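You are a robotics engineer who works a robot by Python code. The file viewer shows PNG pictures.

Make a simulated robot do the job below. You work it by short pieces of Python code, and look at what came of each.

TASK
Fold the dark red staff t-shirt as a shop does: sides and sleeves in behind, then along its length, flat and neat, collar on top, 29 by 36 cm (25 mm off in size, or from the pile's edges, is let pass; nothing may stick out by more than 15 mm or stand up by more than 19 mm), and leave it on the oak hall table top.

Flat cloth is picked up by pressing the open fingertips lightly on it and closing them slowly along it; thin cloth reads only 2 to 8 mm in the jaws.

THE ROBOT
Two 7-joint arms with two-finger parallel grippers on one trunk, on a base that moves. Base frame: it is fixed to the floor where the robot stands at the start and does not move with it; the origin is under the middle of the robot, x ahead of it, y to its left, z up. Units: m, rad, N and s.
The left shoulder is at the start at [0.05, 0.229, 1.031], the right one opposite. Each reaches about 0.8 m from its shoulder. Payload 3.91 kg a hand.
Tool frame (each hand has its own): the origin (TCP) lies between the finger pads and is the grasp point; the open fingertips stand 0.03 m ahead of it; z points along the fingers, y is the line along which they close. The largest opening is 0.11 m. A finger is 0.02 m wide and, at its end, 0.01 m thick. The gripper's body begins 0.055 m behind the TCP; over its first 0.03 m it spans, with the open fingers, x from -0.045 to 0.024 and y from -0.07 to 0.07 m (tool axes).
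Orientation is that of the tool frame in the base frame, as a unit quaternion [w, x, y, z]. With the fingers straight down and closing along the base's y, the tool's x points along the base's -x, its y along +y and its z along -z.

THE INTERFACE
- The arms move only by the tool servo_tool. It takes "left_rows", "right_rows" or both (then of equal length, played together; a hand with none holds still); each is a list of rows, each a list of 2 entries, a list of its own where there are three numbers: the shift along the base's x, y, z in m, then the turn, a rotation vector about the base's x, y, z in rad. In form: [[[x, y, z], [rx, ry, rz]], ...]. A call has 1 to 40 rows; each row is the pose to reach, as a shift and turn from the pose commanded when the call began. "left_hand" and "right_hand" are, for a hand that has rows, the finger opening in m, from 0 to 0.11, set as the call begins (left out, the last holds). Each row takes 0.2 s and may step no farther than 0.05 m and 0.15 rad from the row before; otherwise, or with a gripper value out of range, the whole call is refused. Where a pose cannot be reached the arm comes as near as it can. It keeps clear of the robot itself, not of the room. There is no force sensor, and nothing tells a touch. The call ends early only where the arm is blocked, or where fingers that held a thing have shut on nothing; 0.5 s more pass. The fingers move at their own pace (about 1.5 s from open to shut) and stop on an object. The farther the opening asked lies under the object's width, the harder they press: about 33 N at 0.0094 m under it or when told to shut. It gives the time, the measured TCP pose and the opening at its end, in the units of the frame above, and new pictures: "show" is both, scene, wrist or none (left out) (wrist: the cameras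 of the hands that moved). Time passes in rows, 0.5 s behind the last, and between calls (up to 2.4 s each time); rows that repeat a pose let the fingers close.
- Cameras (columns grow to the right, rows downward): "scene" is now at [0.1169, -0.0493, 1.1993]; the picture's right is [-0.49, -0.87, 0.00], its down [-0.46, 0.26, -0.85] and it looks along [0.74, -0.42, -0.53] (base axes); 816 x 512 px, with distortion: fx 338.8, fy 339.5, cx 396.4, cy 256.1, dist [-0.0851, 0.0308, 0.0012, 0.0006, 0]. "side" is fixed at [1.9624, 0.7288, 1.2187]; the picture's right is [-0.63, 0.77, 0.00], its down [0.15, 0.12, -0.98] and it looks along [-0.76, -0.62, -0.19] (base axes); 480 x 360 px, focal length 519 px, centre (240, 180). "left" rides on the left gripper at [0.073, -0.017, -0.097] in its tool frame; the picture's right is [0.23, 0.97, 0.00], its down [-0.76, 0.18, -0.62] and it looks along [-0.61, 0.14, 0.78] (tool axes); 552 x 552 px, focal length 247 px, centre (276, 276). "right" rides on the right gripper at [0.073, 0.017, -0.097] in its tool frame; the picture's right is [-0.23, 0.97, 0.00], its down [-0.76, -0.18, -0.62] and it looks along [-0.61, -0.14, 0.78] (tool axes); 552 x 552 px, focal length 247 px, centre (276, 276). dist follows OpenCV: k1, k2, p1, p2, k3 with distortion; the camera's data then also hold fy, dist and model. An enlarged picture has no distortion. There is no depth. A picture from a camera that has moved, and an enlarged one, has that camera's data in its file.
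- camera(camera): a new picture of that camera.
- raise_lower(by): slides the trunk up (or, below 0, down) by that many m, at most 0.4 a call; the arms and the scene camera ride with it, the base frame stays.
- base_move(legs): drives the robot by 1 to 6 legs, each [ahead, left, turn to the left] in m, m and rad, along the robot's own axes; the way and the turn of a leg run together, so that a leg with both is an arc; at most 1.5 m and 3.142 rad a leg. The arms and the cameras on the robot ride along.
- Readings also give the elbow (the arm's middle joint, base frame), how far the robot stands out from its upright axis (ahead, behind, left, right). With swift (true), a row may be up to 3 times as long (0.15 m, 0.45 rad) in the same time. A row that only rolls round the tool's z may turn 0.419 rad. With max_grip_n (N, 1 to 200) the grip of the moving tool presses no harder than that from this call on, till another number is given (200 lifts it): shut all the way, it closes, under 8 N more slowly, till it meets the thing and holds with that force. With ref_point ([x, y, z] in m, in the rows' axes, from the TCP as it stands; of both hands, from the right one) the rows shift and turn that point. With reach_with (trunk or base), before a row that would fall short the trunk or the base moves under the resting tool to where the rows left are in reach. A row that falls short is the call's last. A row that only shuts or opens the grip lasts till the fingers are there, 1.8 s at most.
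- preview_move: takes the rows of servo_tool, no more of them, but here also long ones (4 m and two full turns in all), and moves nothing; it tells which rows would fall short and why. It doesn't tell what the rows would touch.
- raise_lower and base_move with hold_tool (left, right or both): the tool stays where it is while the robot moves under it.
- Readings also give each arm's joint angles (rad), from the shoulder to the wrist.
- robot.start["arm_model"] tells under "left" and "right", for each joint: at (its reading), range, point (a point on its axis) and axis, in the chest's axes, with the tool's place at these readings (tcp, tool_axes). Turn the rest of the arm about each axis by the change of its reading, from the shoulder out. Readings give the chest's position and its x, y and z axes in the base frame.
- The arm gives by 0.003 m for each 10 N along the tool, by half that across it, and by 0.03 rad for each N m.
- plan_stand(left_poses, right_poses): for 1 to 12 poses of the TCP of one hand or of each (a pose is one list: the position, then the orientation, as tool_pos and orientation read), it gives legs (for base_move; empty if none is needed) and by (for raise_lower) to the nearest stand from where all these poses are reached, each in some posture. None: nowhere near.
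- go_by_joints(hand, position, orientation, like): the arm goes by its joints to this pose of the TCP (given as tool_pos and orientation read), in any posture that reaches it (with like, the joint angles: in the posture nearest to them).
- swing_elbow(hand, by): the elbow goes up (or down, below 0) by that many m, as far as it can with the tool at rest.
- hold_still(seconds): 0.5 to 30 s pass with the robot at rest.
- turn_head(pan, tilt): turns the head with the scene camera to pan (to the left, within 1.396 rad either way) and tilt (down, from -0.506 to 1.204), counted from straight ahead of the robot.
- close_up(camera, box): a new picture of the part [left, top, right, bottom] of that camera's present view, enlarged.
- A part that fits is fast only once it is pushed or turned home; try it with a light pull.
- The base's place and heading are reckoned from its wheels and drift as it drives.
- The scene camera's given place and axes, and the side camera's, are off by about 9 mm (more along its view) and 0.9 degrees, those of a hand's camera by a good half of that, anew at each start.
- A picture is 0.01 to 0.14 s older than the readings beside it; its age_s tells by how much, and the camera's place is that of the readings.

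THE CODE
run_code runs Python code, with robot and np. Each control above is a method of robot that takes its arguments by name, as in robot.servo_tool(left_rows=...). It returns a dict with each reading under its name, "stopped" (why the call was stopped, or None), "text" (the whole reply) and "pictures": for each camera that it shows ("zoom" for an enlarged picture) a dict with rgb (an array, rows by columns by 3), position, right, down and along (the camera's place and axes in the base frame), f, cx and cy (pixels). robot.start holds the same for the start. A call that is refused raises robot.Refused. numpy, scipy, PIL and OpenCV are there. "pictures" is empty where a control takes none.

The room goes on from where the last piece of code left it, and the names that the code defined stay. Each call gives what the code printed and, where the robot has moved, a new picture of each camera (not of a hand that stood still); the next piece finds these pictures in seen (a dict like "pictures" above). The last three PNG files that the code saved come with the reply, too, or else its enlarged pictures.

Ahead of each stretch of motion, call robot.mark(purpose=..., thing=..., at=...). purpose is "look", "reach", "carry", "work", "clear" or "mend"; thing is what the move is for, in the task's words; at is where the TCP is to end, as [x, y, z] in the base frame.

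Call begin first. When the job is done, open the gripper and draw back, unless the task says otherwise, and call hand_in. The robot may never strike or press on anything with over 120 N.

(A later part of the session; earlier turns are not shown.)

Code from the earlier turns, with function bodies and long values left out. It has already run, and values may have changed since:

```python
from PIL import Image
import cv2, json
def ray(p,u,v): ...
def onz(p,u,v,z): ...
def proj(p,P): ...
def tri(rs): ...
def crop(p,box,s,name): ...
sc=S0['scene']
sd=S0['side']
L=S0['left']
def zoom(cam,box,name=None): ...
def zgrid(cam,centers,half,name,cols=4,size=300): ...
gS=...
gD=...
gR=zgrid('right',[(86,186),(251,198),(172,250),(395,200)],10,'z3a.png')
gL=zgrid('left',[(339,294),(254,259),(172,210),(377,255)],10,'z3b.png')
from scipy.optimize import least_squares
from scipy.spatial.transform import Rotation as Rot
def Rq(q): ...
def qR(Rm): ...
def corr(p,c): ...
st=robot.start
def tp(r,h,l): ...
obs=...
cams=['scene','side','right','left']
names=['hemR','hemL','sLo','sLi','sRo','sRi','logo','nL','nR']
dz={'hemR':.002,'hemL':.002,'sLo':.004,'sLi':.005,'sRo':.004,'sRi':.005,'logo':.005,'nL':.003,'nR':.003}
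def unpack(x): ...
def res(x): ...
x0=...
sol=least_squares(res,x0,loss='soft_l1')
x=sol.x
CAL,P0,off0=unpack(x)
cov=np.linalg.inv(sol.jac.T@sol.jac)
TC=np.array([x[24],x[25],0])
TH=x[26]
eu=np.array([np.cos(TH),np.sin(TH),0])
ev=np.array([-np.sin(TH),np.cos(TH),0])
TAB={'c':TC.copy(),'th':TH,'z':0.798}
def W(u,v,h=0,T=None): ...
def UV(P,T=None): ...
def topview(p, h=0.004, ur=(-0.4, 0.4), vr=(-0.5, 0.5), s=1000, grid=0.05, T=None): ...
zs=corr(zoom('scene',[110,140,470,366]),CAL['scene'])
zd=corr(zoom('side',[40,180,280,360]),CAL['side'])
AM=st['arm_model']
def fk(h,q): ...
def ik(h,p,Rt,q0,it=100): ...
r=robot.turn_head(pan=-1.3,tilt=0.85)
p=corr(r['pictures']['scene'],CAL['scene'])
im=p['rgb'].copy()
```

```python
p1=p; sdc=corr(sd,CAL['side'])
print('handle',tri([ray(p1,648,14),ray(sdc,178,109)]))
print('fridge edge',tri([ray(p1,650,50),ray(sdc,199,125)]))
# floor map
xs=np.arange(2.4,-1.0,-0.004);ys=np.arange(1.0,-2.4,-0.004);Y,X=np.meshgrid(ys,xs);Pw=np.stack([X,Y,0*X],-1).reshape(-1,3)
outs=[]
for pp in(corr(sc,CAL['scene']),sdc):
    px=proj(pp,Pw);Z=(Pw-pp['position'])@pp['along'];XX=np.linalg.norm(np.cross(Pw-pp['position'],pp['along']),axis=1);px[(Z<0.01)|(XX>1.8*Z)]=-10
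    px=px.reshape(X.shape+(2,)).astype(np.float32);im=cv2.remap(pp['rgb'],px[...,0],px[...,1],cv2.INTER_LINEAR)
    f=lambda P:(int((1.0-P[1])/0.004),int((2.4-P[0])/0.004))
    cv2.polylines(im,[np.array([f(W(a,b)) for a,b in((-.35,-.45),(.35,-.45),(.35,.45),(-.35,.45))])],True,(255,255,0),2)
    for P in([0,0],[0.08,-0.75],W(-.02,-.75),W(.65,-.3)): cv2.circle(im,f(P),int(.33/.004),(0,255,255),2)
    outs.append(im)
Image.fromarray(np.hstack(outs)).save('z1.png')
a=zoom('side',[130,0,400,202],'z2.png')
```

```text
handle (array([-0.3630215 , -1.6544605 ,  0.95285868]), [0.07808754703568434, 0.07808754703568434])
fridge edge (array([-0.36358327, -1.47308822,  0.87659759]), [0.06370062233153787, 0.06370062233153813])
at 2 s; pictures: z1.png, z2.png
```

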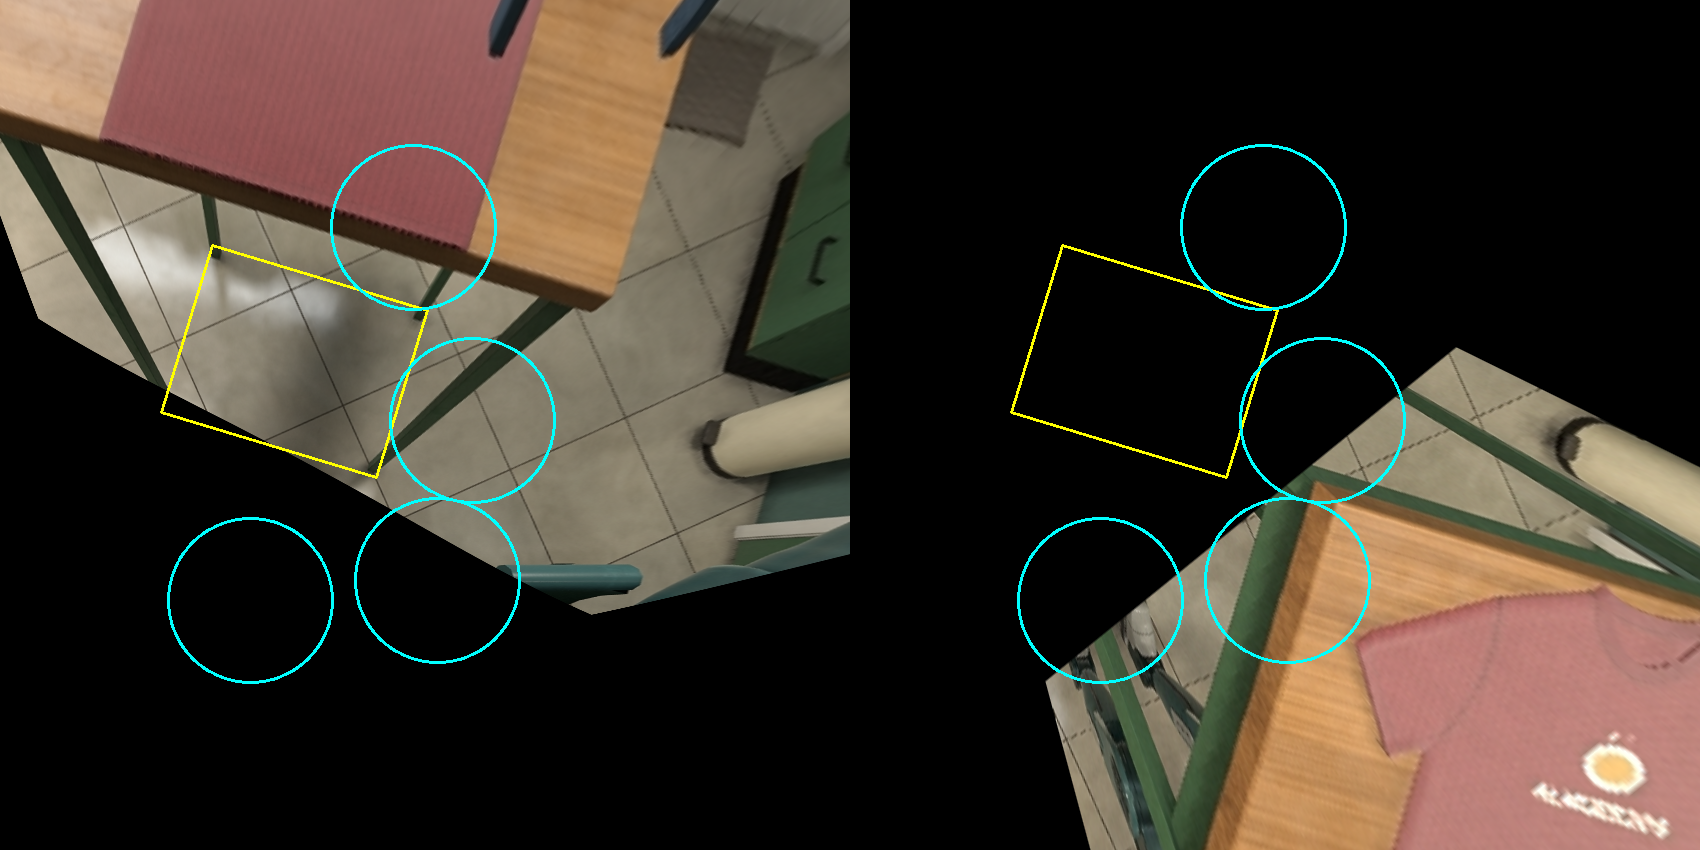

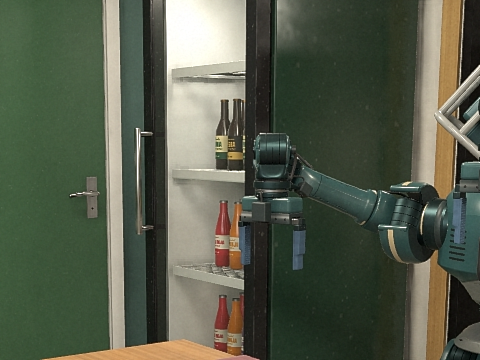

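```python
P,e=tri([ray(p1,646,15),ray(sdc,211,128)]);print(P,e,UV(P))
for px in(216,270,283,360):
    o,d=ray(sdc,px,150)
    for du in(-0.05,):
        t=(UV(P)[0]+du-UV(o)[0])/(d@eu);print(px,(o+t*d).round(2),UV(o+t*d).round(2))
print('robot',UV([0,0,0]))
def Rdown(side,tilt=0.,lat=0.):
    # tool y along robot x; side=+1: tool x (camera) to the robot's left. tilt>0: fingers point ahead
    xx=np.array([0,side,0.]);zz=np.array([0,0,-1.]);Rm=np.stack([xx,np.cross(zz,xx),zz],1)
    return Rot.from_rotvec([lat,0,0]).as_matrix()@Rot.from_rotvec([0,-tilt,0]).as_matrix()@Rm
rng=np.random.default_rng(0)
def ikany(h,p,Rt,n=12):
    lo,hi=np.array(AM[h]['range']).T;out=[]
    for k in range(n):
        q0=np.array(AM[h]['at'])+rng.normal(0,.3,7)*(k>0);q0[6]=[-1.5,1.5][k%2]
        q,e=ik(h,np.array(p),Rt,np.clip(q0,lo+.05,hi-.05),60)
        if e<1e-3: out.append(q)
    return out
for cz in(1.031,1.13):
  for nm,xr,hh,tilt in(('pinch',.605,0,0),('top',.32,.56,.8),('top',.32,.56,1.2),('mid',.62,.25,.4),('end',.68,0.0,.2),('end',.70,0.0,.3),('near',.25,0,0)):
    for h,sg in(('left',1),('right',-1)):
        s=ikany(h,[xr,sg*.315,0.83+hh-cz],Rdown(sg,tilt),6)
        print(cz,nm,tilt,h,len(s),s[0].round(2) if s else None)
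```

```text
[-0.28223823 -1.32629909  0.93216766] [0.0009010467546333397, 0.0009010467546337887] [-0.85043975 -1.4571083   0.13416766]
216 [-0.34 -1.34  0.8 ] [-0.9  -1.49 -0.  ]
270 [-0.18 -0.83  0.86] [-0.9  -0.95  0.06]
283 [-0.15 -0.72  0.87] [-0.9  -0.84  0.07]
360 [-0.   -0.24  0.93] [-0.9  -0.33  0.13]
robot [-0.96476983 -0.1059398  -0.798     ]
1.031 pinch 0 left 3 [ 1.92  0.46 -2.5   0.94 -0.82  1.21  1.76]
1.031 pinch 0 right 3 [ 1.89  0.49 -2.39  0.94 -0.93  1.25  1.79]
1.031 top 0.8 left 3 [ 2.94  0.78 -1.67  1.26 -1.27  1.97  2.09]
1.031 top 0.8 right 3 [ 2.94  0.78 -1.67  1.26 -1.27  1.97  2.09]
1.031 top 1.2 left 3 [ 2.93  1.   -1.57  1.64 -1.48  1.7   2.22]
1.031 top 1.2 right 3 [ 2.48  0.91 -0.94  1.64 -1.74  1.98  2.21]
1.031 mid 0.4 left 3 [ 2.34  0.54 -2.34  1.03 -0.98  1.29  1.84]
1.031 mid 0.4 right 3 [ 2.3   0.57 -2.24  1.03 -1.07  1.33  1.87]
1.031 end 0.2 left 4 [ 1.73  0.34 -2.32  0.54 -0.9   1.17  1.64]
1.031 end 0.2 right 3 [ 1.66  0.39 -2.01  0.54 -1.2   1.24  1.68]
1.031 end 0.3 left 3 [ 1.65  0.37 -2.04  0.51 -1.18  1.13  1.67]
1.031 end 0.3 right 3 [ 1.7   0.34 -2.28  0.51 -0.94  1.08  1.64]
1.031 near 0 left 0 None
1.031 near 0 right 0 None
1.13 pinch 0 left 3 [ 1.71  0.43 -2.48  0.85 -0.84  1.07  1.74]
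1.13 pinch 0 right 3 [ 1.59  0.52 -2.11  0.85 -1.19  1.19  1.83]
1.13 top 0.8 left 3 [ 2.93  1.05 -1.73  1.74 -1.24  1.85  2.29]
1.13 top 0.8 right 3 [ 2.93  1.05 -1.72  1.74 -1.24  1.85  2.29]
1.13 top 1.2 left 3 [ 2.93  1.24 -1.65  2.04 -1.49  1.62  2.37]
1.13 top 1.2 right 3 [ 2.76  1.24 -1.45  2.04 -1.52  1.67  2.38]
1.13 mid 0.4 left 3 [ 2.15  0.7  -2.17  1.25 -1.26  1.17  2.01]
1.13 mid 0.4 right 3 [ 2.06  0.74 -2.    1.25 -1.38  1.25  2.03]
1.13 end 0.2 left 3 [ 1.38  0.29 -1.55  0.31 -1.6   1.18  1.59]
1.13 end 0.2 right 3 [ 1.43  0.28 -1.89  0.3  -1.27  1.14  1.57]
1.13 end 0.3 left 3 [ 1.41  0.19 -2.19  0.13 -0.91  1.04  1.47]
1.13 end 0.3 right 3 [ 1.41  0.19 -2.22  0.13 -0.88  1.04  1.47]
1.13 near 0 left 3 [ 2.02  1.53 -2.54  2.45 -1.97  1.24  2.55]
1.13 near 0 right 3 [ 1.87  1.54 -2.39  2.45 -1.97  1.25  2.55]
at 2 s; pictures: none, as the robot has not moved
```

```python
robot.mark(purpose='look',thing='floor on the way to the left end of the oak hall table',at=st['left_tool_pos'])
r=robot.turn_head(pan=0.35,tilt=0.75)
p2=corr(r['pictures']['scene'],CAL['scene'])
xs=np.arange(2.6,-0.8,-0.004);ys=np.arange(2.4,-1.0,-0.004);Y,X=np.meshgrid(ys,xs);Pw=np.stack([X,Y,0*X],-1).reshape(-1,3)
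outs=[]
for pp in(p2,corr(L,CAL['left'])):
    px=proj(pp,Pw);Z=(Pw-pp['position'])@pp['along'];XX=np.linalg.norm(np.cross(Pw-pp['position'],pp['along']),axis=1);px[(Z<0.01)|(XX>1.8*Z)]=-10
    px=px.reshape(X.shape+(2,)).astype(np.float32);im=cv2.remap(pp['rgb'],px[...,0],px[...,1],cv2.INTER_LINEAR)
    f=lambda P:(int((2.4-P[1])/0.004),int((2.6-P[0])/0.004))
    cv2.polylines(im,[np.array([f(W(a,b)) for a,b in((-.35,-.45),(.35,-.45),(.35,.45),(-.35,.45))])],True,(255,255,0),2)
    for P in([0,0],W(-.8,.6),W(-.45,.9),W(-.02,.75),W(.65,.1)): cv2.circle(im,f(P),int(.35/.004),(0,255,255),2)
    outs.append(im)
Image.fromarray(np.hstack(outs)).save('z1.png')
```

```text
at 4 s; pictures: scene, side, z1.png
```

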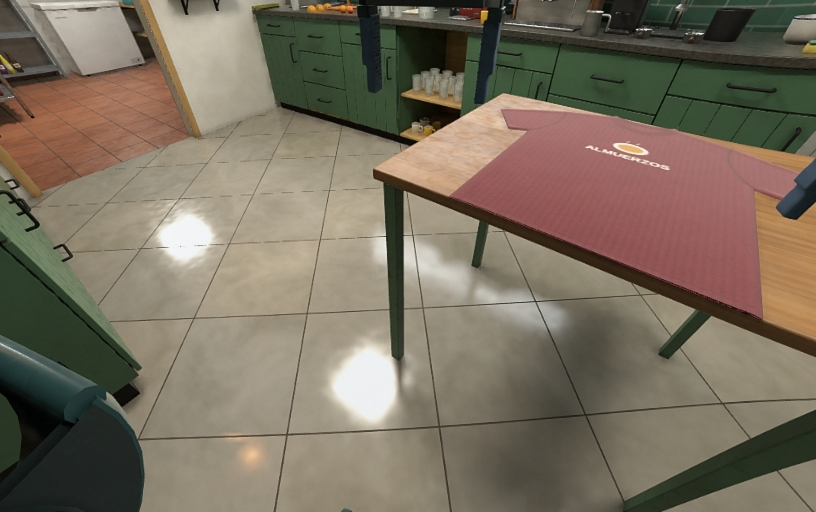

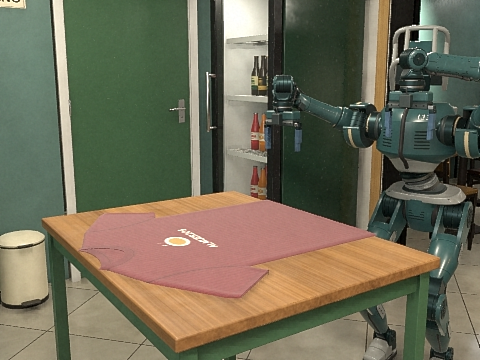

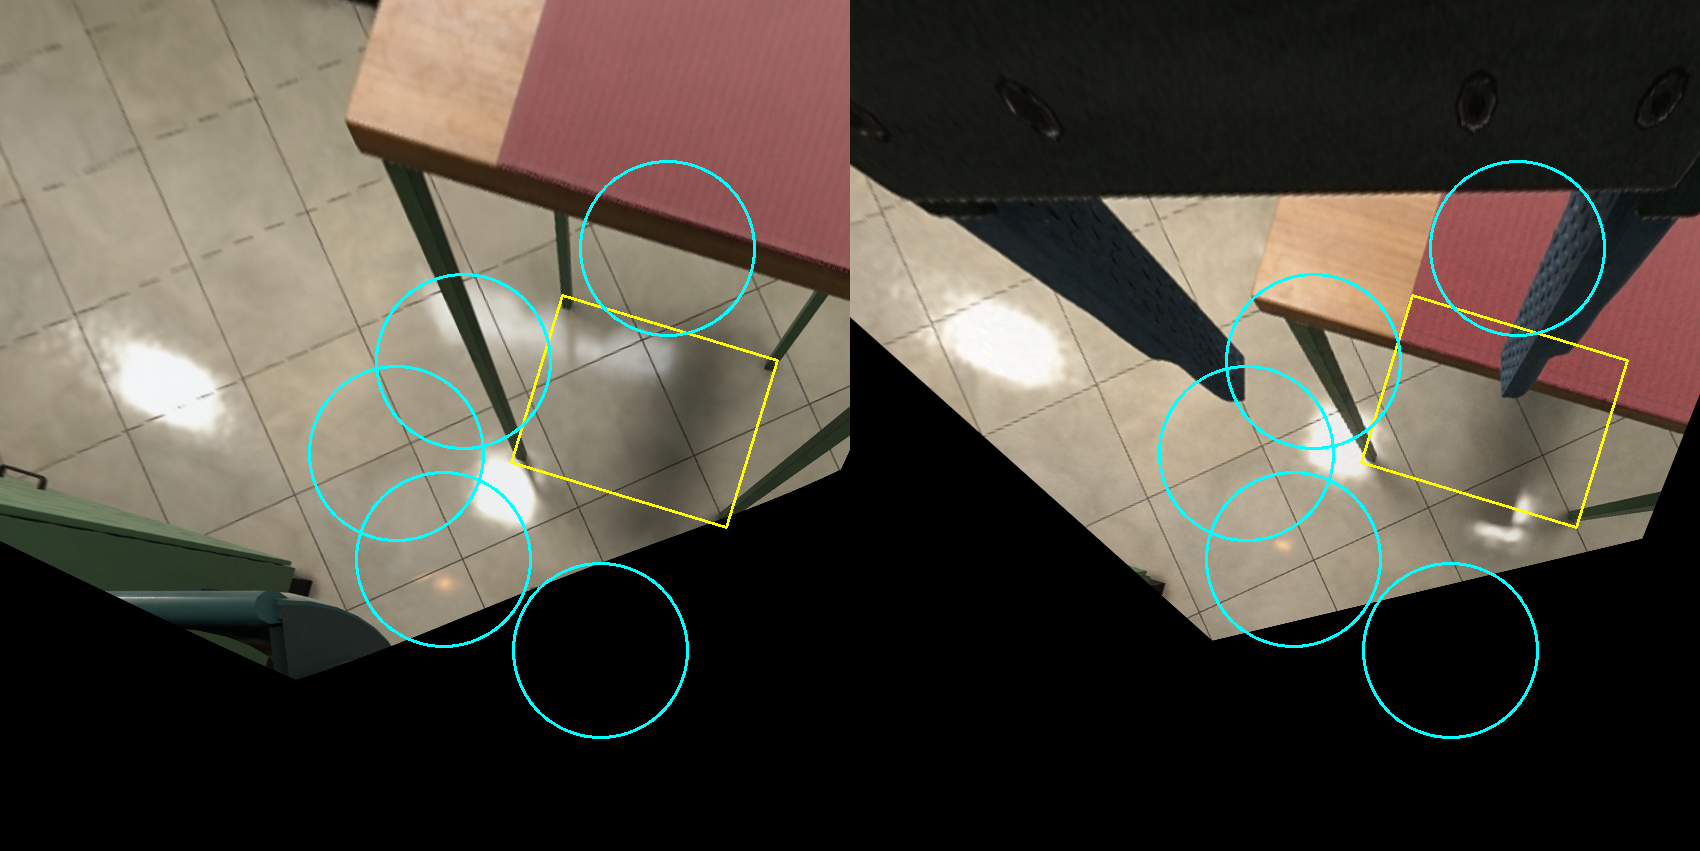

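```python
def twist(a,b):
    # a,b world (x,y,heading) -> constant body twist
    c,s=np.cos(a[2]),np.sin(a[2]);dx,dy=b[0]-a[0],b[1]-a[1]
    d=np.array([c*dx+s*dy,-s*dx+c*dy]);w=(b[2]-a[2]+np.pi)%(2*np.pi)-np.pi
    if abs(w)<1e-6: return [float(d[0]),float(d[1]),0.]
    V=np.array([[np.sin(w),-(1-np.cos(w))],[1-np.cos(w),np.sin(w)]])/w
    v=np.linalg.solve(V,d);return [float(v[0]),float(v[1]),float(w)]
def WP(u,v,deg): P=W(u,v);return np.array([P[0],P[1],TAB['th']+np.radians(deg)])
robot.mark(purpose='reach',thing='dark red staff t-shirt',at=W(-0.333,0.145,0.03).tolist())
a=np.array(r['robot x, y, heading']);b=WP(-0.80,0.38,-10)
leg=twist(a,b);print(leg,b)
r=robot.base_move(legs=[leg]);print(r['text'])
```

```text
[0.19784045252060037, 0.4831286360368691, -0.46262125502572227] [ 0.29855386  0.41731544 -0.46862126]
time_s: 8.4
left_tool_pos: [0.8248, 0.3515, 1.0754]
left_orientation: [0.001, 0.22, 0.976, -0.001]
left_opening: 0.1099
left_joint angles: [2.299, 0.449, -2.004, 1.276, -0.935, 1.695, -2.409]
left_elbow: [0.6949, 0.6189, 1.2159]
right_tool_pos: [0.6361, -0.0449, 1.0077]
right_orientation: [0.001, 0.225, 0.974, -0.002]
right_opening: 0.1099
right_joint angles: [2.121, 0.773, -1.881, 1.424, -1.204, 1.71, -2.524]
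right_elbow: [0.3409, -0.0751, 1.1491]
trunk travel left (down, up): [-0.251, 0.252]
robot x, y, heading: [0.3026, 0.4272, -0.453]
stands out: [0.55, 0.3, 0.42, 0.5]
chest position: [0.3013, 0.4248, 1.031]
chest axes: [[0.8997, -0.4366, -0.0002], [0.4366, 0.8997, -0.0005], [0.0004, 0.0004, 1.0]]
head pan, tilt: [0.349, 0.752]
at 8 s; pictures: scene, right, left, side
```

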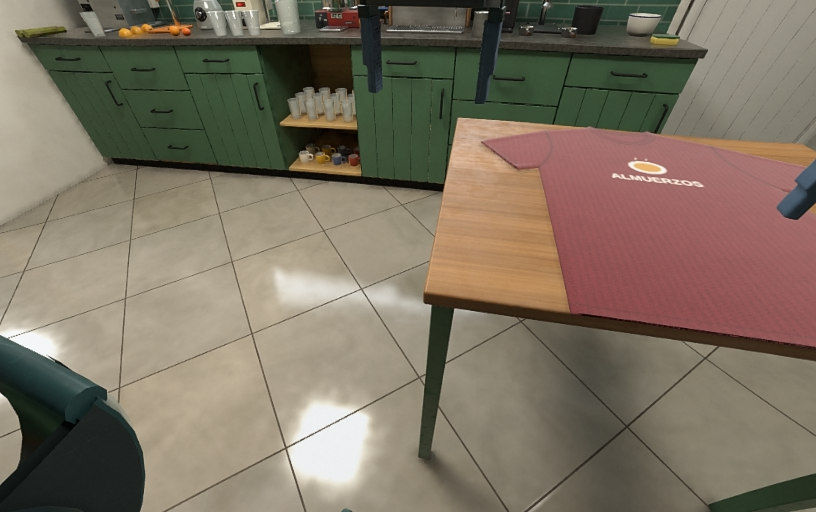

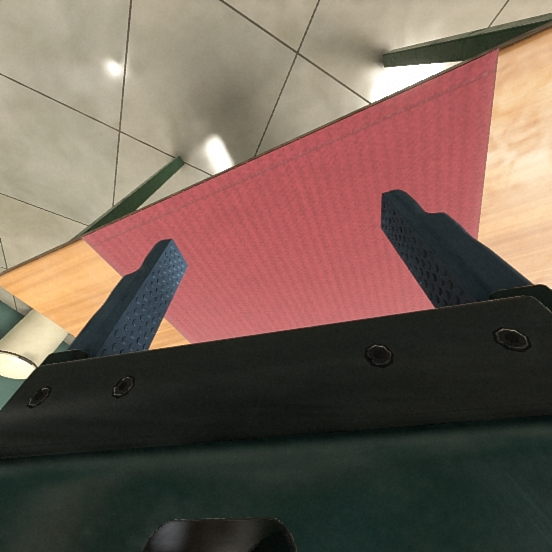

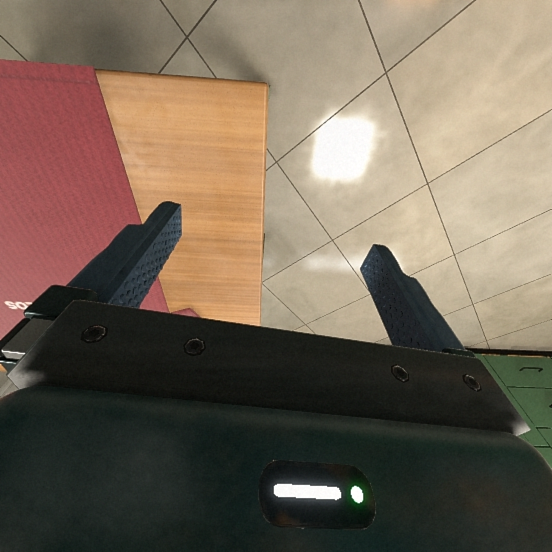

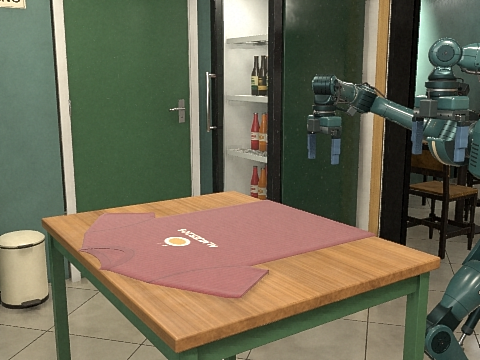

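```python
SH=[(-.353,.251),(.068,.251),(.044,.299),(.178,.383),(.292,.21),(.337,.09),(.353,.078),(.332,0)]
SH=SH+[(a,-b) for a,b in SH[-2::-1]]
def drawpoly(im,p,pts,col,closed=True,n=30,s=1):
    pts=list(pts)+([pts[0]] if closed else [])
    for a,b in zip(pts[:-1],pts[1:]):
        Q=np.linspace(a,b,n);Z=(Q-p['position'])@p['along'];XX=np.linalg.norm(np.cross(Q-p['position'],p['along']),axis=1);ok=(Z>0.02)&(XX<1.9*Z)
        if ok.sum()>1:
            px=proj(p,Q[ok])*s-0.5;cv2.polylines(im,[np.round(px*16).astype(np.int32)],False,col,1,cv2.LINE_AA,4)
def overlay(p,polys=(),s=1,table=True):
    im=cv2.resize(p['rgb'],None,fx=s,fy=s,interpolation=cv2.INTER_CUBIC)
    if table: drawpoly(im,p,[W(a,b) for a,b in((-.35,-.45),(.35,-.45),(.35,.45),(-.35,.45))],(0,255,255),s=s)
    for q in polys: drawpoly(im,p,q,(255,255,0),s=s)
    return im
def cam(name,src=None): return corr((src or seen)[name],CAL[name])
shp=[W(a,b,.003) for a,b in SH]
Image.fromarray(overlay(cam('scene'),[shp],2)).save('z1.png')
Image.fromarray(np.hstack([overlay(cam('left'),[shp]),overlay(cam('right'),[shp])])).save('z2.png')
Image.fromarray(overlay(p2,[shp],2)).save('z3.png')
V1=dict(seen);r1=r
```

```text
at 8 s; pictures: z1.png, z2.png, z3.png
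```

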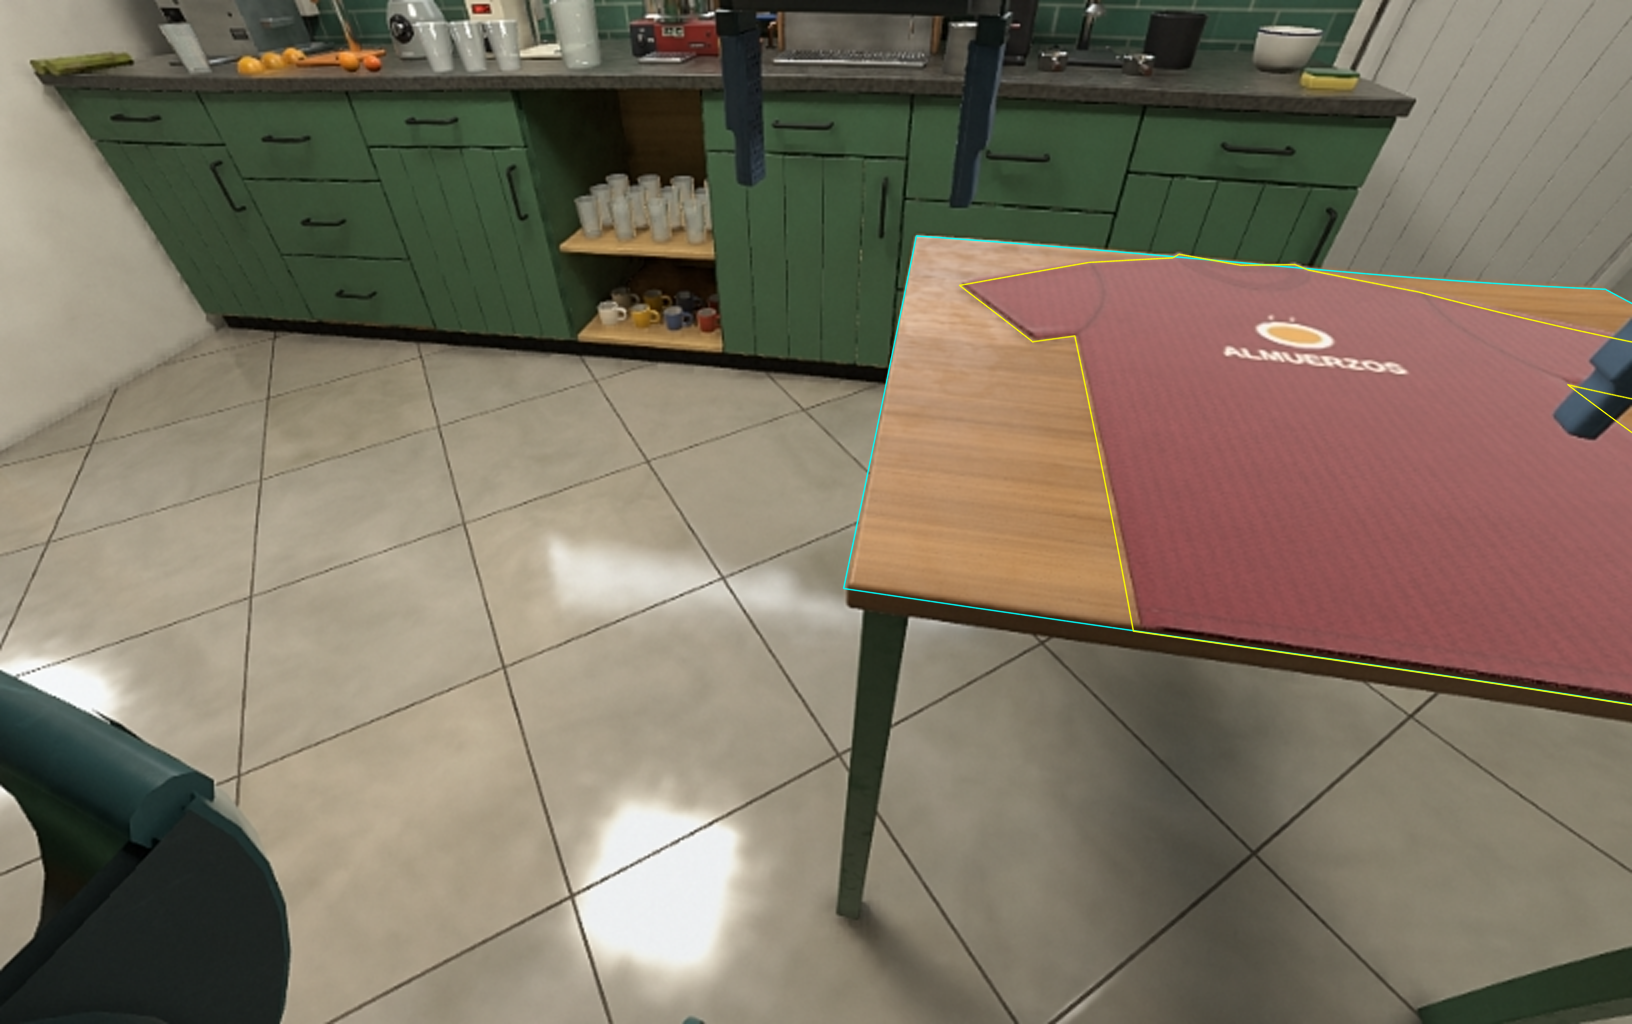

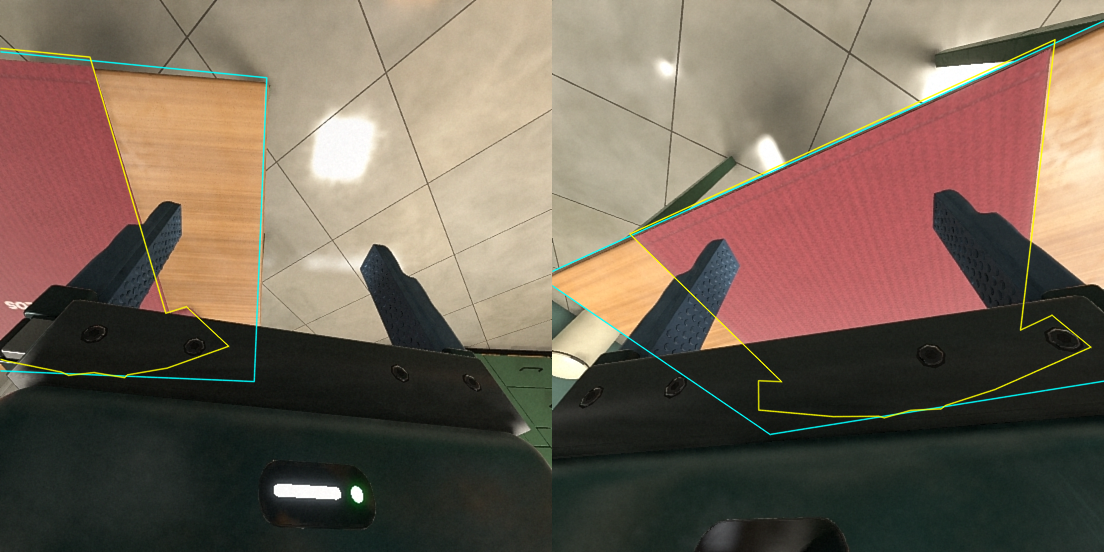

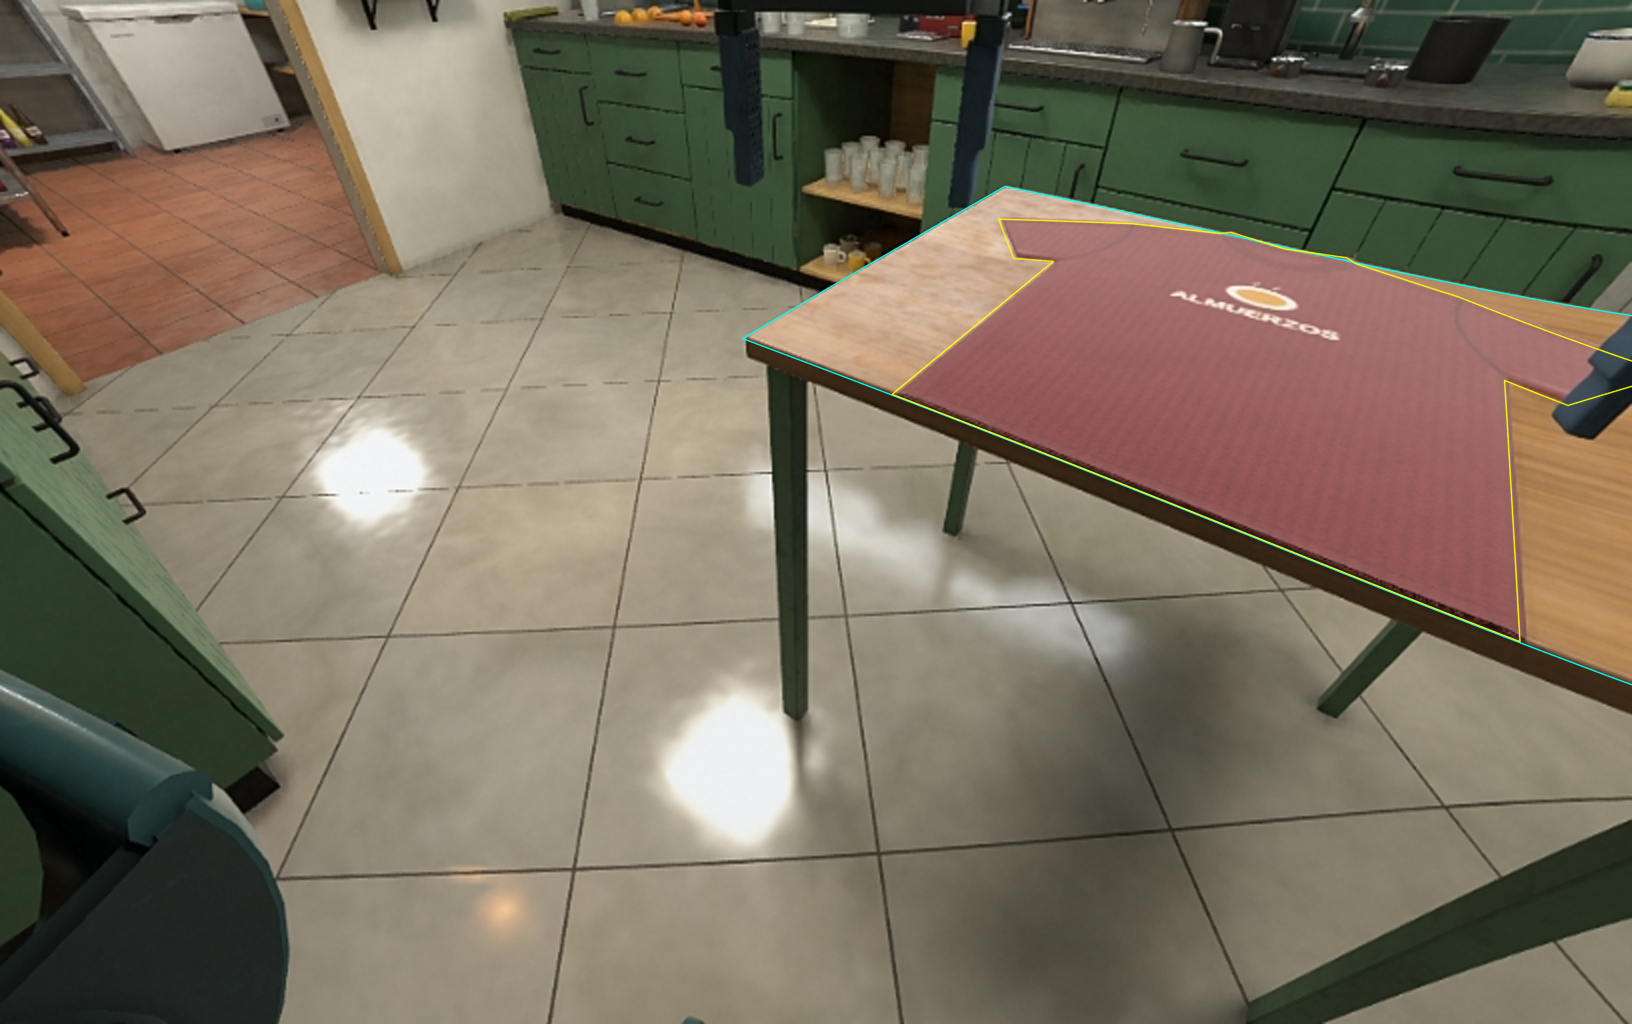

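```python
print('toe',onz(p2,346,510,0.04))
a=np.array(r['robot x, y, heading']);legs=[]
for b in(WP(-0.65,0.74,-45),WP(-0.33,0.87,-78),WP(-0.02,0.745,-90)):
    legs.append(twist(a,b));a=b
print(legs,b)
r=robot.base_move(legs=legs);print(r['text'])
r=robot.turn_head(pan=0,tilt=0.8)
Image.fromarray(overlay(cam('scene',r['pictures']),[shp],2)).save('z1.png')
```

```text
toe [0.24511181 0.26312515 0.04      ]
[[-0.026636307395095777, 0.38517384835088475, -0.6264864932237373], [0.03898114687446245, 0.3480428601300961, -0.5759586531581284], [0.15700586355776763, 0.2957760244973116, -0.20943951023931984]] [ 1.15086758  0.54054822 -1.86488466]
time_s: 18.5
left_tool_pos: [1.1632, 0.009, 1.0754]
left_orientation: [0.0, 0.802, 0.598, -0.001]
left_opening: 0.1099
left_joint angles: [2.299, 0.449, -2.004, 1.276, -0.935, 1.695, -2.409]
left_elbow: [1.4081, 0.177, 1.2159]
right_tool_pos: [0.7426, 0.1347, 1.0078]
right_orientation: [0.0, 0.805, 0.593, -0.001]
right_opening: 0.1099
right_joint angles: [2.121, 0.773, -1.881, 1.424, -1.204, 1.71, -2.524]
right_elbow: [0.6679, 0.4221, 1.149]
trunk travel left (down, up): [-0.251, 0.252]
robot x, y, heading: [1.1529, 0.538, -1.872]
stands out: [0.55, 0.3, 0.42, 0.5]
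chest position: [1.1556, 0.5373, 1.0309]
chest axes: [[-0.2942, -0.9557, 0.0001], [0.9557, -0.2942, -0.0001], [0.0001, 0.0, 1.0]]
head pan, tilt: [0.349, 0.752]
at 20 s; pictures: scene, right, left, side, z1.png
```

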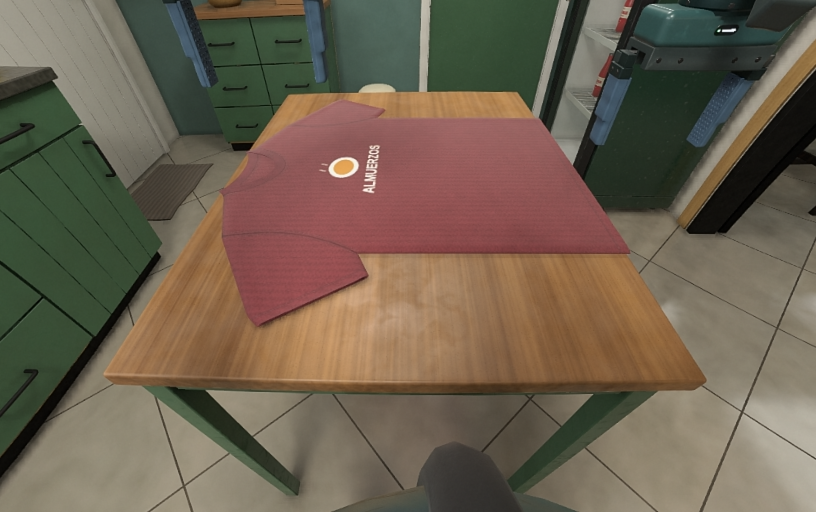

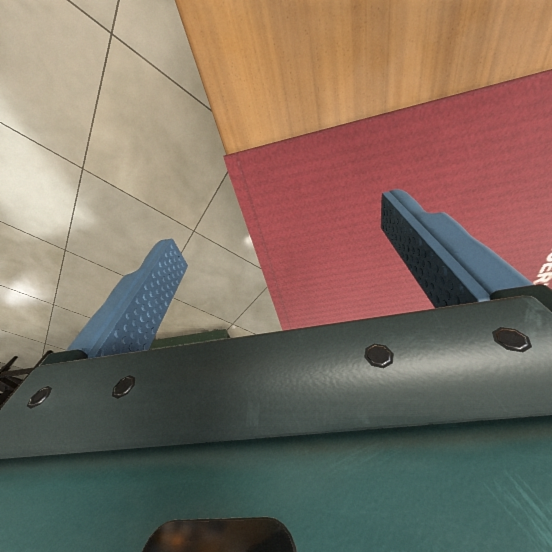

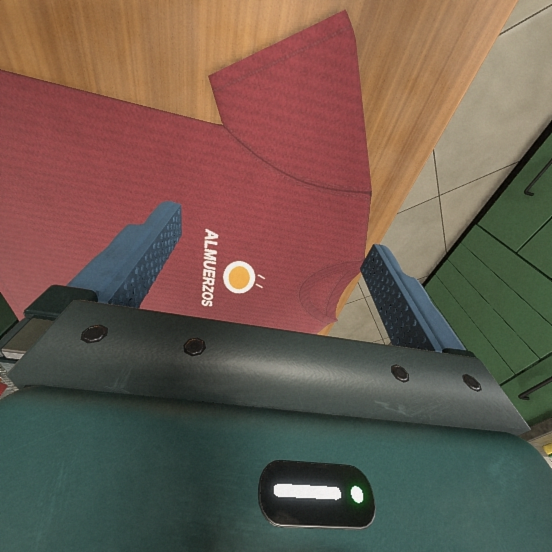

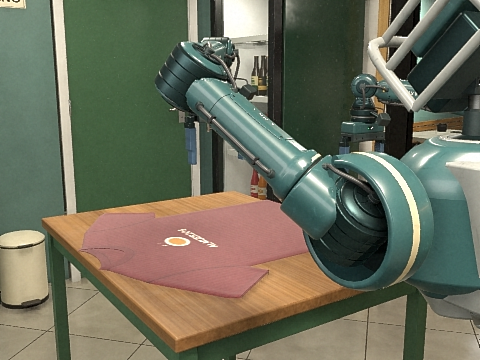

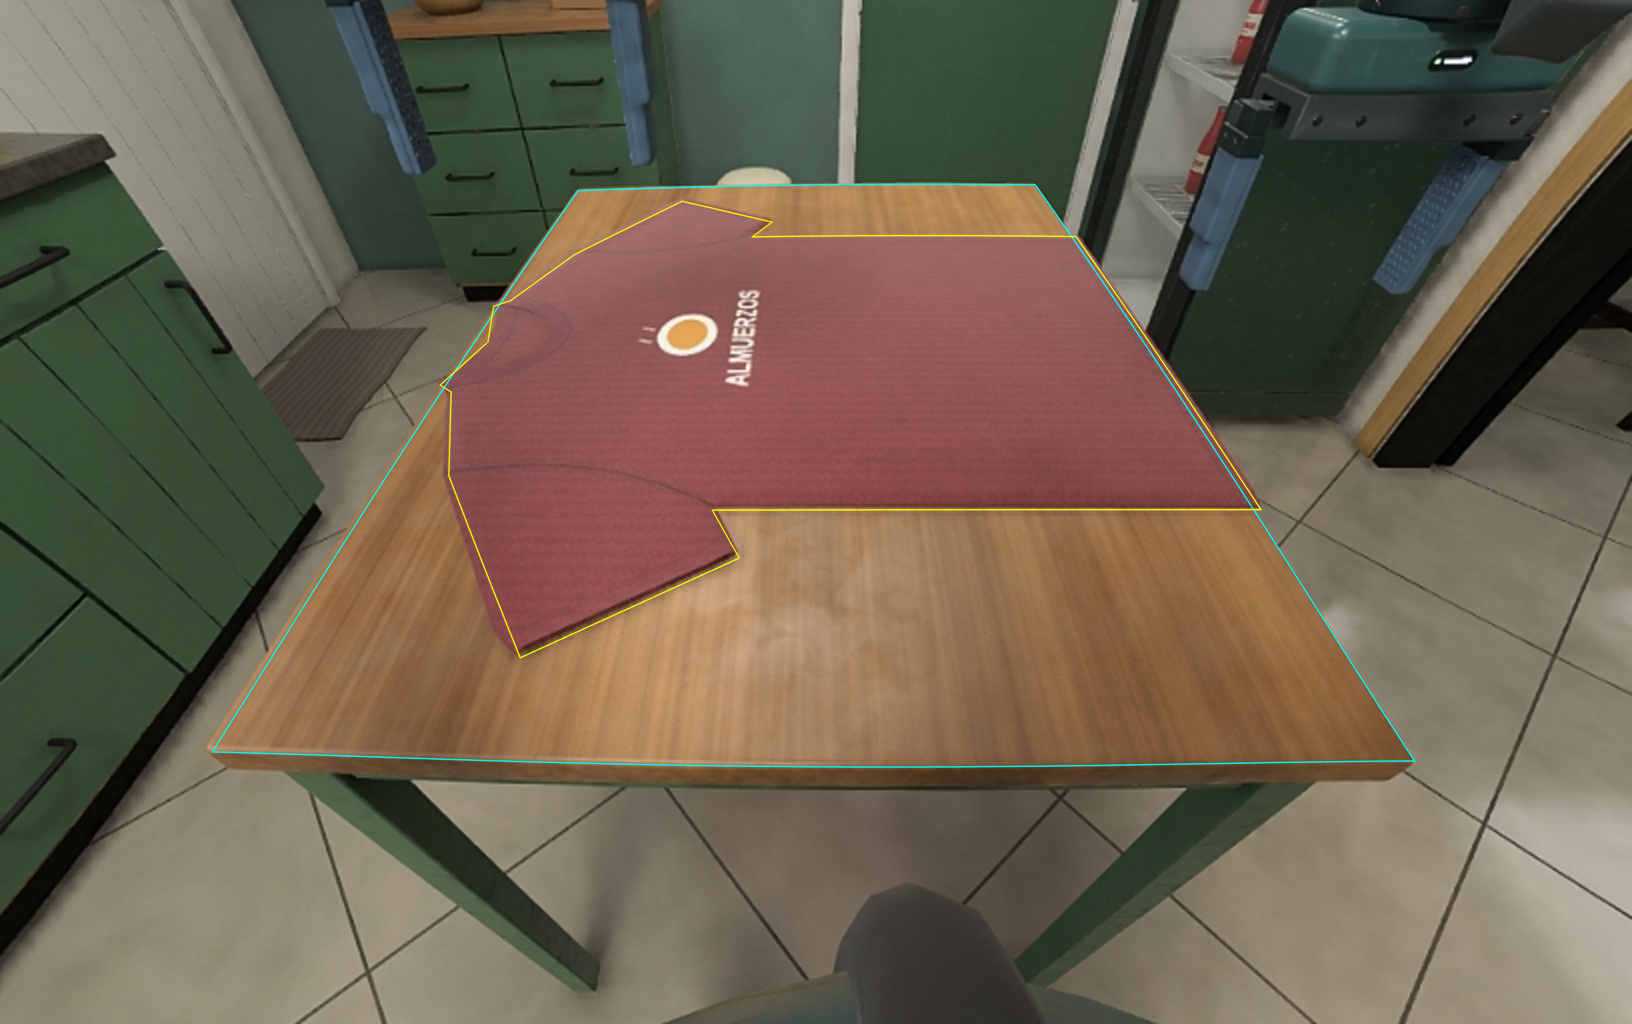

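```python
print('counter',[UV(onz(cam('scene'),*q,0)).round(2) for q in((160,256),(3,472))],UV(onz(cam('scene'),57,76,0.9)).round(2))
cur=dict(seen);r2=r
g2S=zgrid('scene',[(105,374),(706,380),(289,95),(517,92),(629,253),(539,118),(259,325),(368,276),(357,254),(343,167),(221,191),(385,110)],10,'z1.png')
g2L=zgrid('left',[(346,11),(209,76),(223,125),(239,277),(371,193),(365,261)],10,'z2a.png',cols=4)
g2R=zgrid('right',[(224,156)],10,'z2b.png',cols=4)
Image.fromarray(np.vstack([np.array(Image.open('z2a.png')),np.array(Image.open('z2b.png'))])).save('z2.png')
g2F=zgrid('scene',[(208,82),(320,80),(599,141),(695,143)],10,'z3.png')
Image.open('z1.png').save('y1.png');Image.open('z2.png').save('y2.png');Image.open('z3.png').save('y3.png')
```

```text
counter [array([ 1.25, -0.55, -0.8 ]), array([ 1.25,  0.4 , -0.8 ])] [ 0.99 -0.38  0.1 ]
at 20 s; pictures: y1.png, y2.png, y3.png
```

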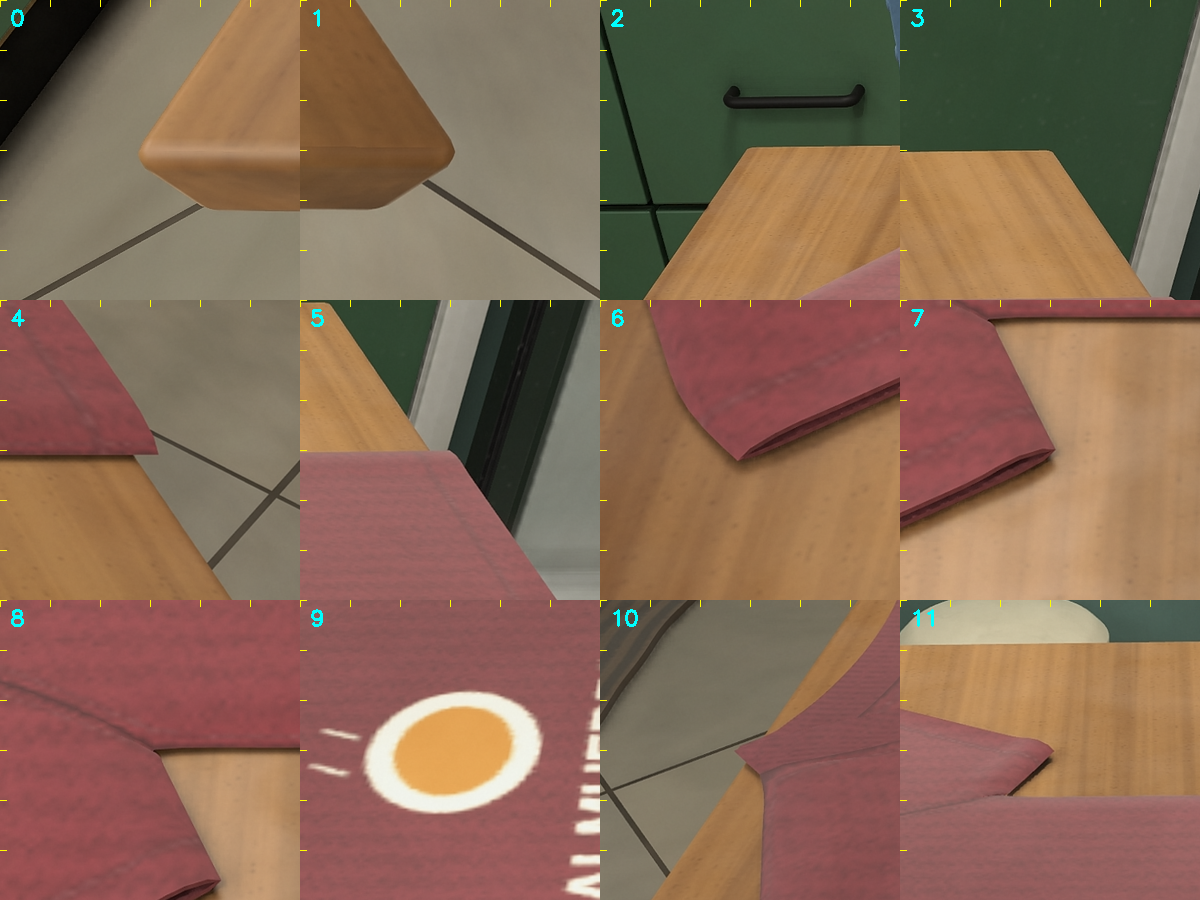

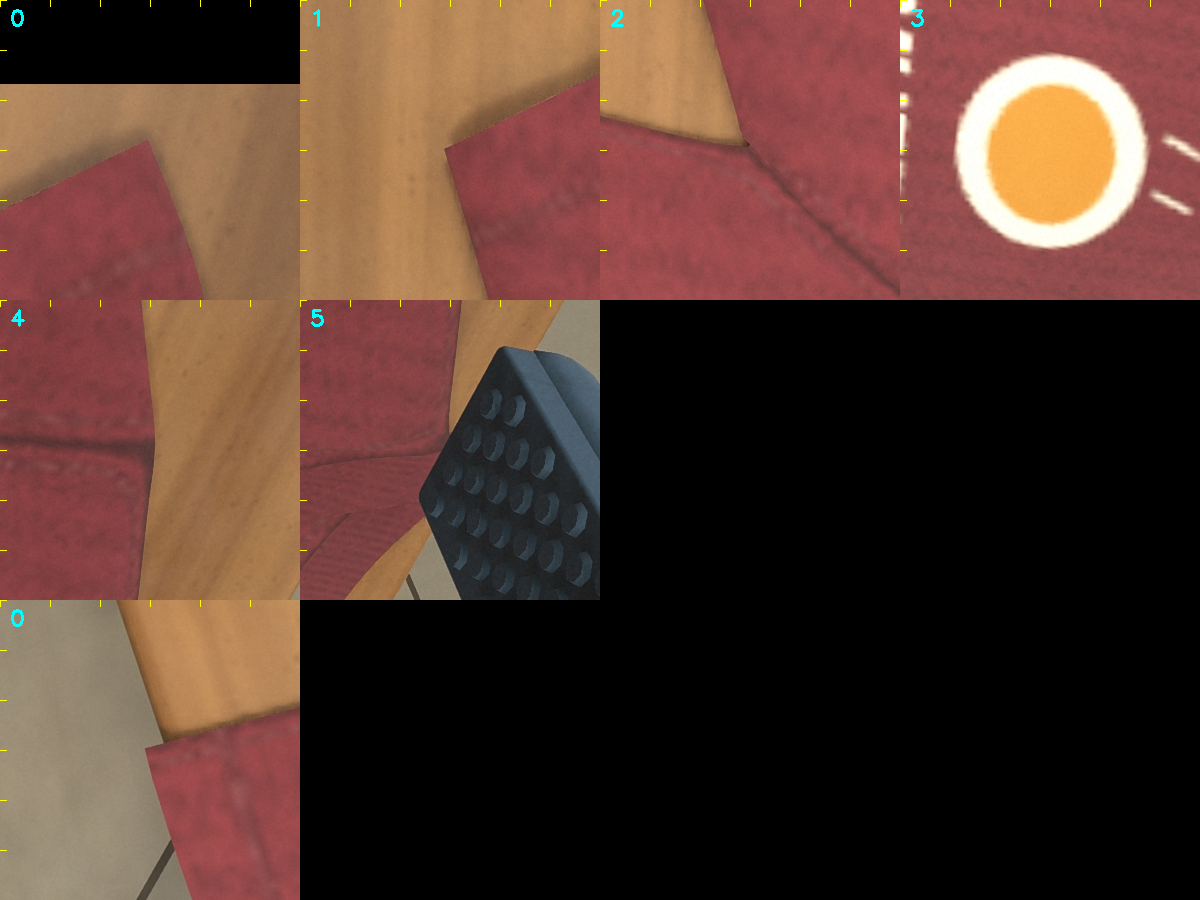

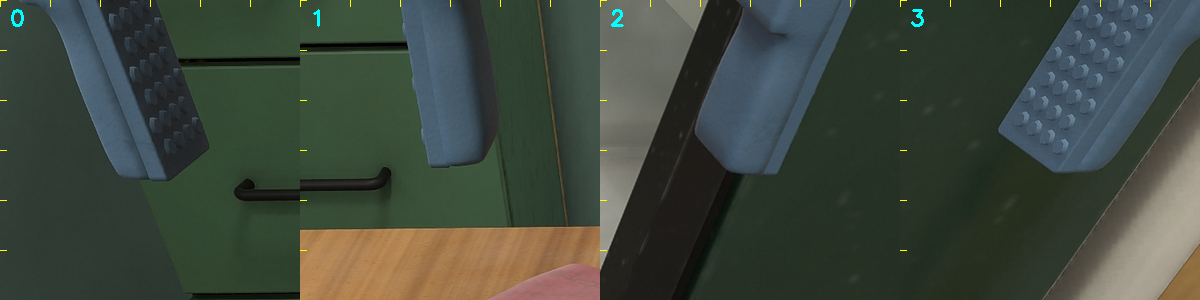

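```python
obs2=[('scene',g2S[0],137,153,'Tfl'),('scene',g2S[1],158,153,'Tnl'),('scene',g2S[2],148,148,'Tfr'),('scene',g2S[3],152,150,'Tnr'),('scene',g2S[4],158,154,'hemL'),('scene',g2S[5],157,152,'hemR'),
('scene',g2S[6],139,161,'sLo'),('scene',g2S[7],155,151,'sLi'),('scene',g2S[9],153,152,'logo'),('scene',g2S[10],135,151,'nL'),('scene',g2S[11],153,152,'sRi'),
('left',g2L[0],149,140,'sLo'),('left',g2L[1],145,149,'sLi'),('left',g2L[3],151,152,'logo'),('right',g2R[0],145,149,'hemL'),
('scene',g2F[0],166,182,'fL++'),('scene',g2F[0],210,148,'fL-+'),('scene',g2F[1],129,168,'fL+-'),('scene',g2F[2],177,174,'fR++'),('scene',g2F[3],97,131,'fR--'),('scene',g2F[3],156,172,'fR+-')]
def res2(y):
    x=y[:-3];C,P,off=unpack(x);r=list(res(x));dx,dy,dth=y[-3:]
    Rz=Rot.from_rotvec([0,0,dth]).as_matrix();c0=np.array([x[24],x[25],0])
    Rh=Rot.from_rotvec([0,0,r2['robot x, y, heading'][2]]).as_matrix()
    for c,p,u,v,n in obs2:
        q=corr(p,C[c])
        if c in off: q['position']=q['position']+Rh@off[c]
        if n[0]=='f':
            h='right' if n[1]=='R' else 'left';Q=tp(r2,h,[0.01*(1 if n[2]=='+' else -1),0.055*(1 if n[3]=='+' else -1),0.03])+Rh@off[h]
        else: Q=Rz@(P[n]-c0)+c0+[dx,dy,0]
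        r+=list((proj(q,Q)[0]-[u,v])/3)
    return np.array(r)
sol=least_squares(res2,np.r_[x,0,0,0],loss='soft_l1');y=sol.x;x=y[:-3];CAL,P0,off0=unpack(x)
cov=np.linalg.inv(sol.jac.T@sol.jac)
print('table',x[24:30].round(4),np.sqrt(np.diag(cov))[24:30].round(4),y[-3:].round(4));print({k:v.round(4) for k,v in CAL.items()},off0)
print(np.round(res2(y)[-2*len(obs2):].reshape(-1,2),1).T)
TAB0={'c':np.array([x[24],x[25],0]),'th':x[26],'z':x[29]};TD,TW=x[27:29]
TAB={'c':TAB0['c']+[y[-3],y[-2],0],'th':x[26]+y[-1],'z':x[29]}
for n in names: print(n,UV(P0[n],TAB0).round(4))
print('robot',UV(r2['chest position']),np.degrees(np.arctan2(r2['chest axes'][0][1],r2['chest axes'][0][0])-TAB['th']))
Image.fromarray(topview(cam('left'),ur=(0,.4),vr=(0,.45),s=2000)).save('z1.png')
Image.fromarray(topview(cam('right'),ur=(-.42,-.02),vr=(0,.45),s=2000)).save('z2.png')
```

```text
table [ 0.9547 -0.1773 -0.2938  0.698   0.8965  0.7993] [0.0022 0.0024 0.0025 0.002  0.0025 0.002 ] [ 0.0028 -0.0028 -0.002 ]
{'scene': array([-0.0115,  0.0022,  0.0221,  0.0118, -0.0269, -0.0012]), 'side': array([0.0027, 0.0006, 0.0016, 0.0018, 0.    , 0.0015]), 'right': array([ 0.0004,  0.0015,  0.0139, -0.0034, -0.0004, -0.0023]), 'left': array([-0.0019,  0.0009,  0.0018, -0.0052, -0.0031,  0.0105])} {'right': array([ 0.00039833,  0.00253775, -0.00096243]), 'left': array([-0.00106565, -0.0028785 ,  0.00184791])}
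[[ 0.2  0.2  0.2  0.8  0.2 -3.6  0.2  0.1 -0.1  0.2  0.2  0.3  0.4  0.
   0.2  0.5  0.  -2.8  1.1 -0.6 -0.2]
 [ 0.3  0.2  0.6  0.5  0.9 -0.3 -0.4 -0.8 -0.   0.3 -1.1 -0.2 -0.2  1.1
   0.3  0.2 -0.2 -0.4  0.6 -0.5  0.6]]
hemR [-0.3524 -0.2492  0.002 ]
hemL [-0.3525  0.2494  0.002 ]
sLo [0.1776 0.3812 0.004 ]
sLi [0.0427 0.296  0.005 ]
sRo [ 0.1752 -0.3802  0.004 ]
sRi [ 0.0437 -0.2969  0.005 ]
logo [0.1173 0.0016 0.005 ]
nL [0.3521 0.078  0.003 ]
nR [ 0.3517 -0.0775  0.003 ]
robot [-0.01949909  0.74381722  0.23162811] -90.17085225633882
at 20 s; pictures: z1.png, z2.png
```

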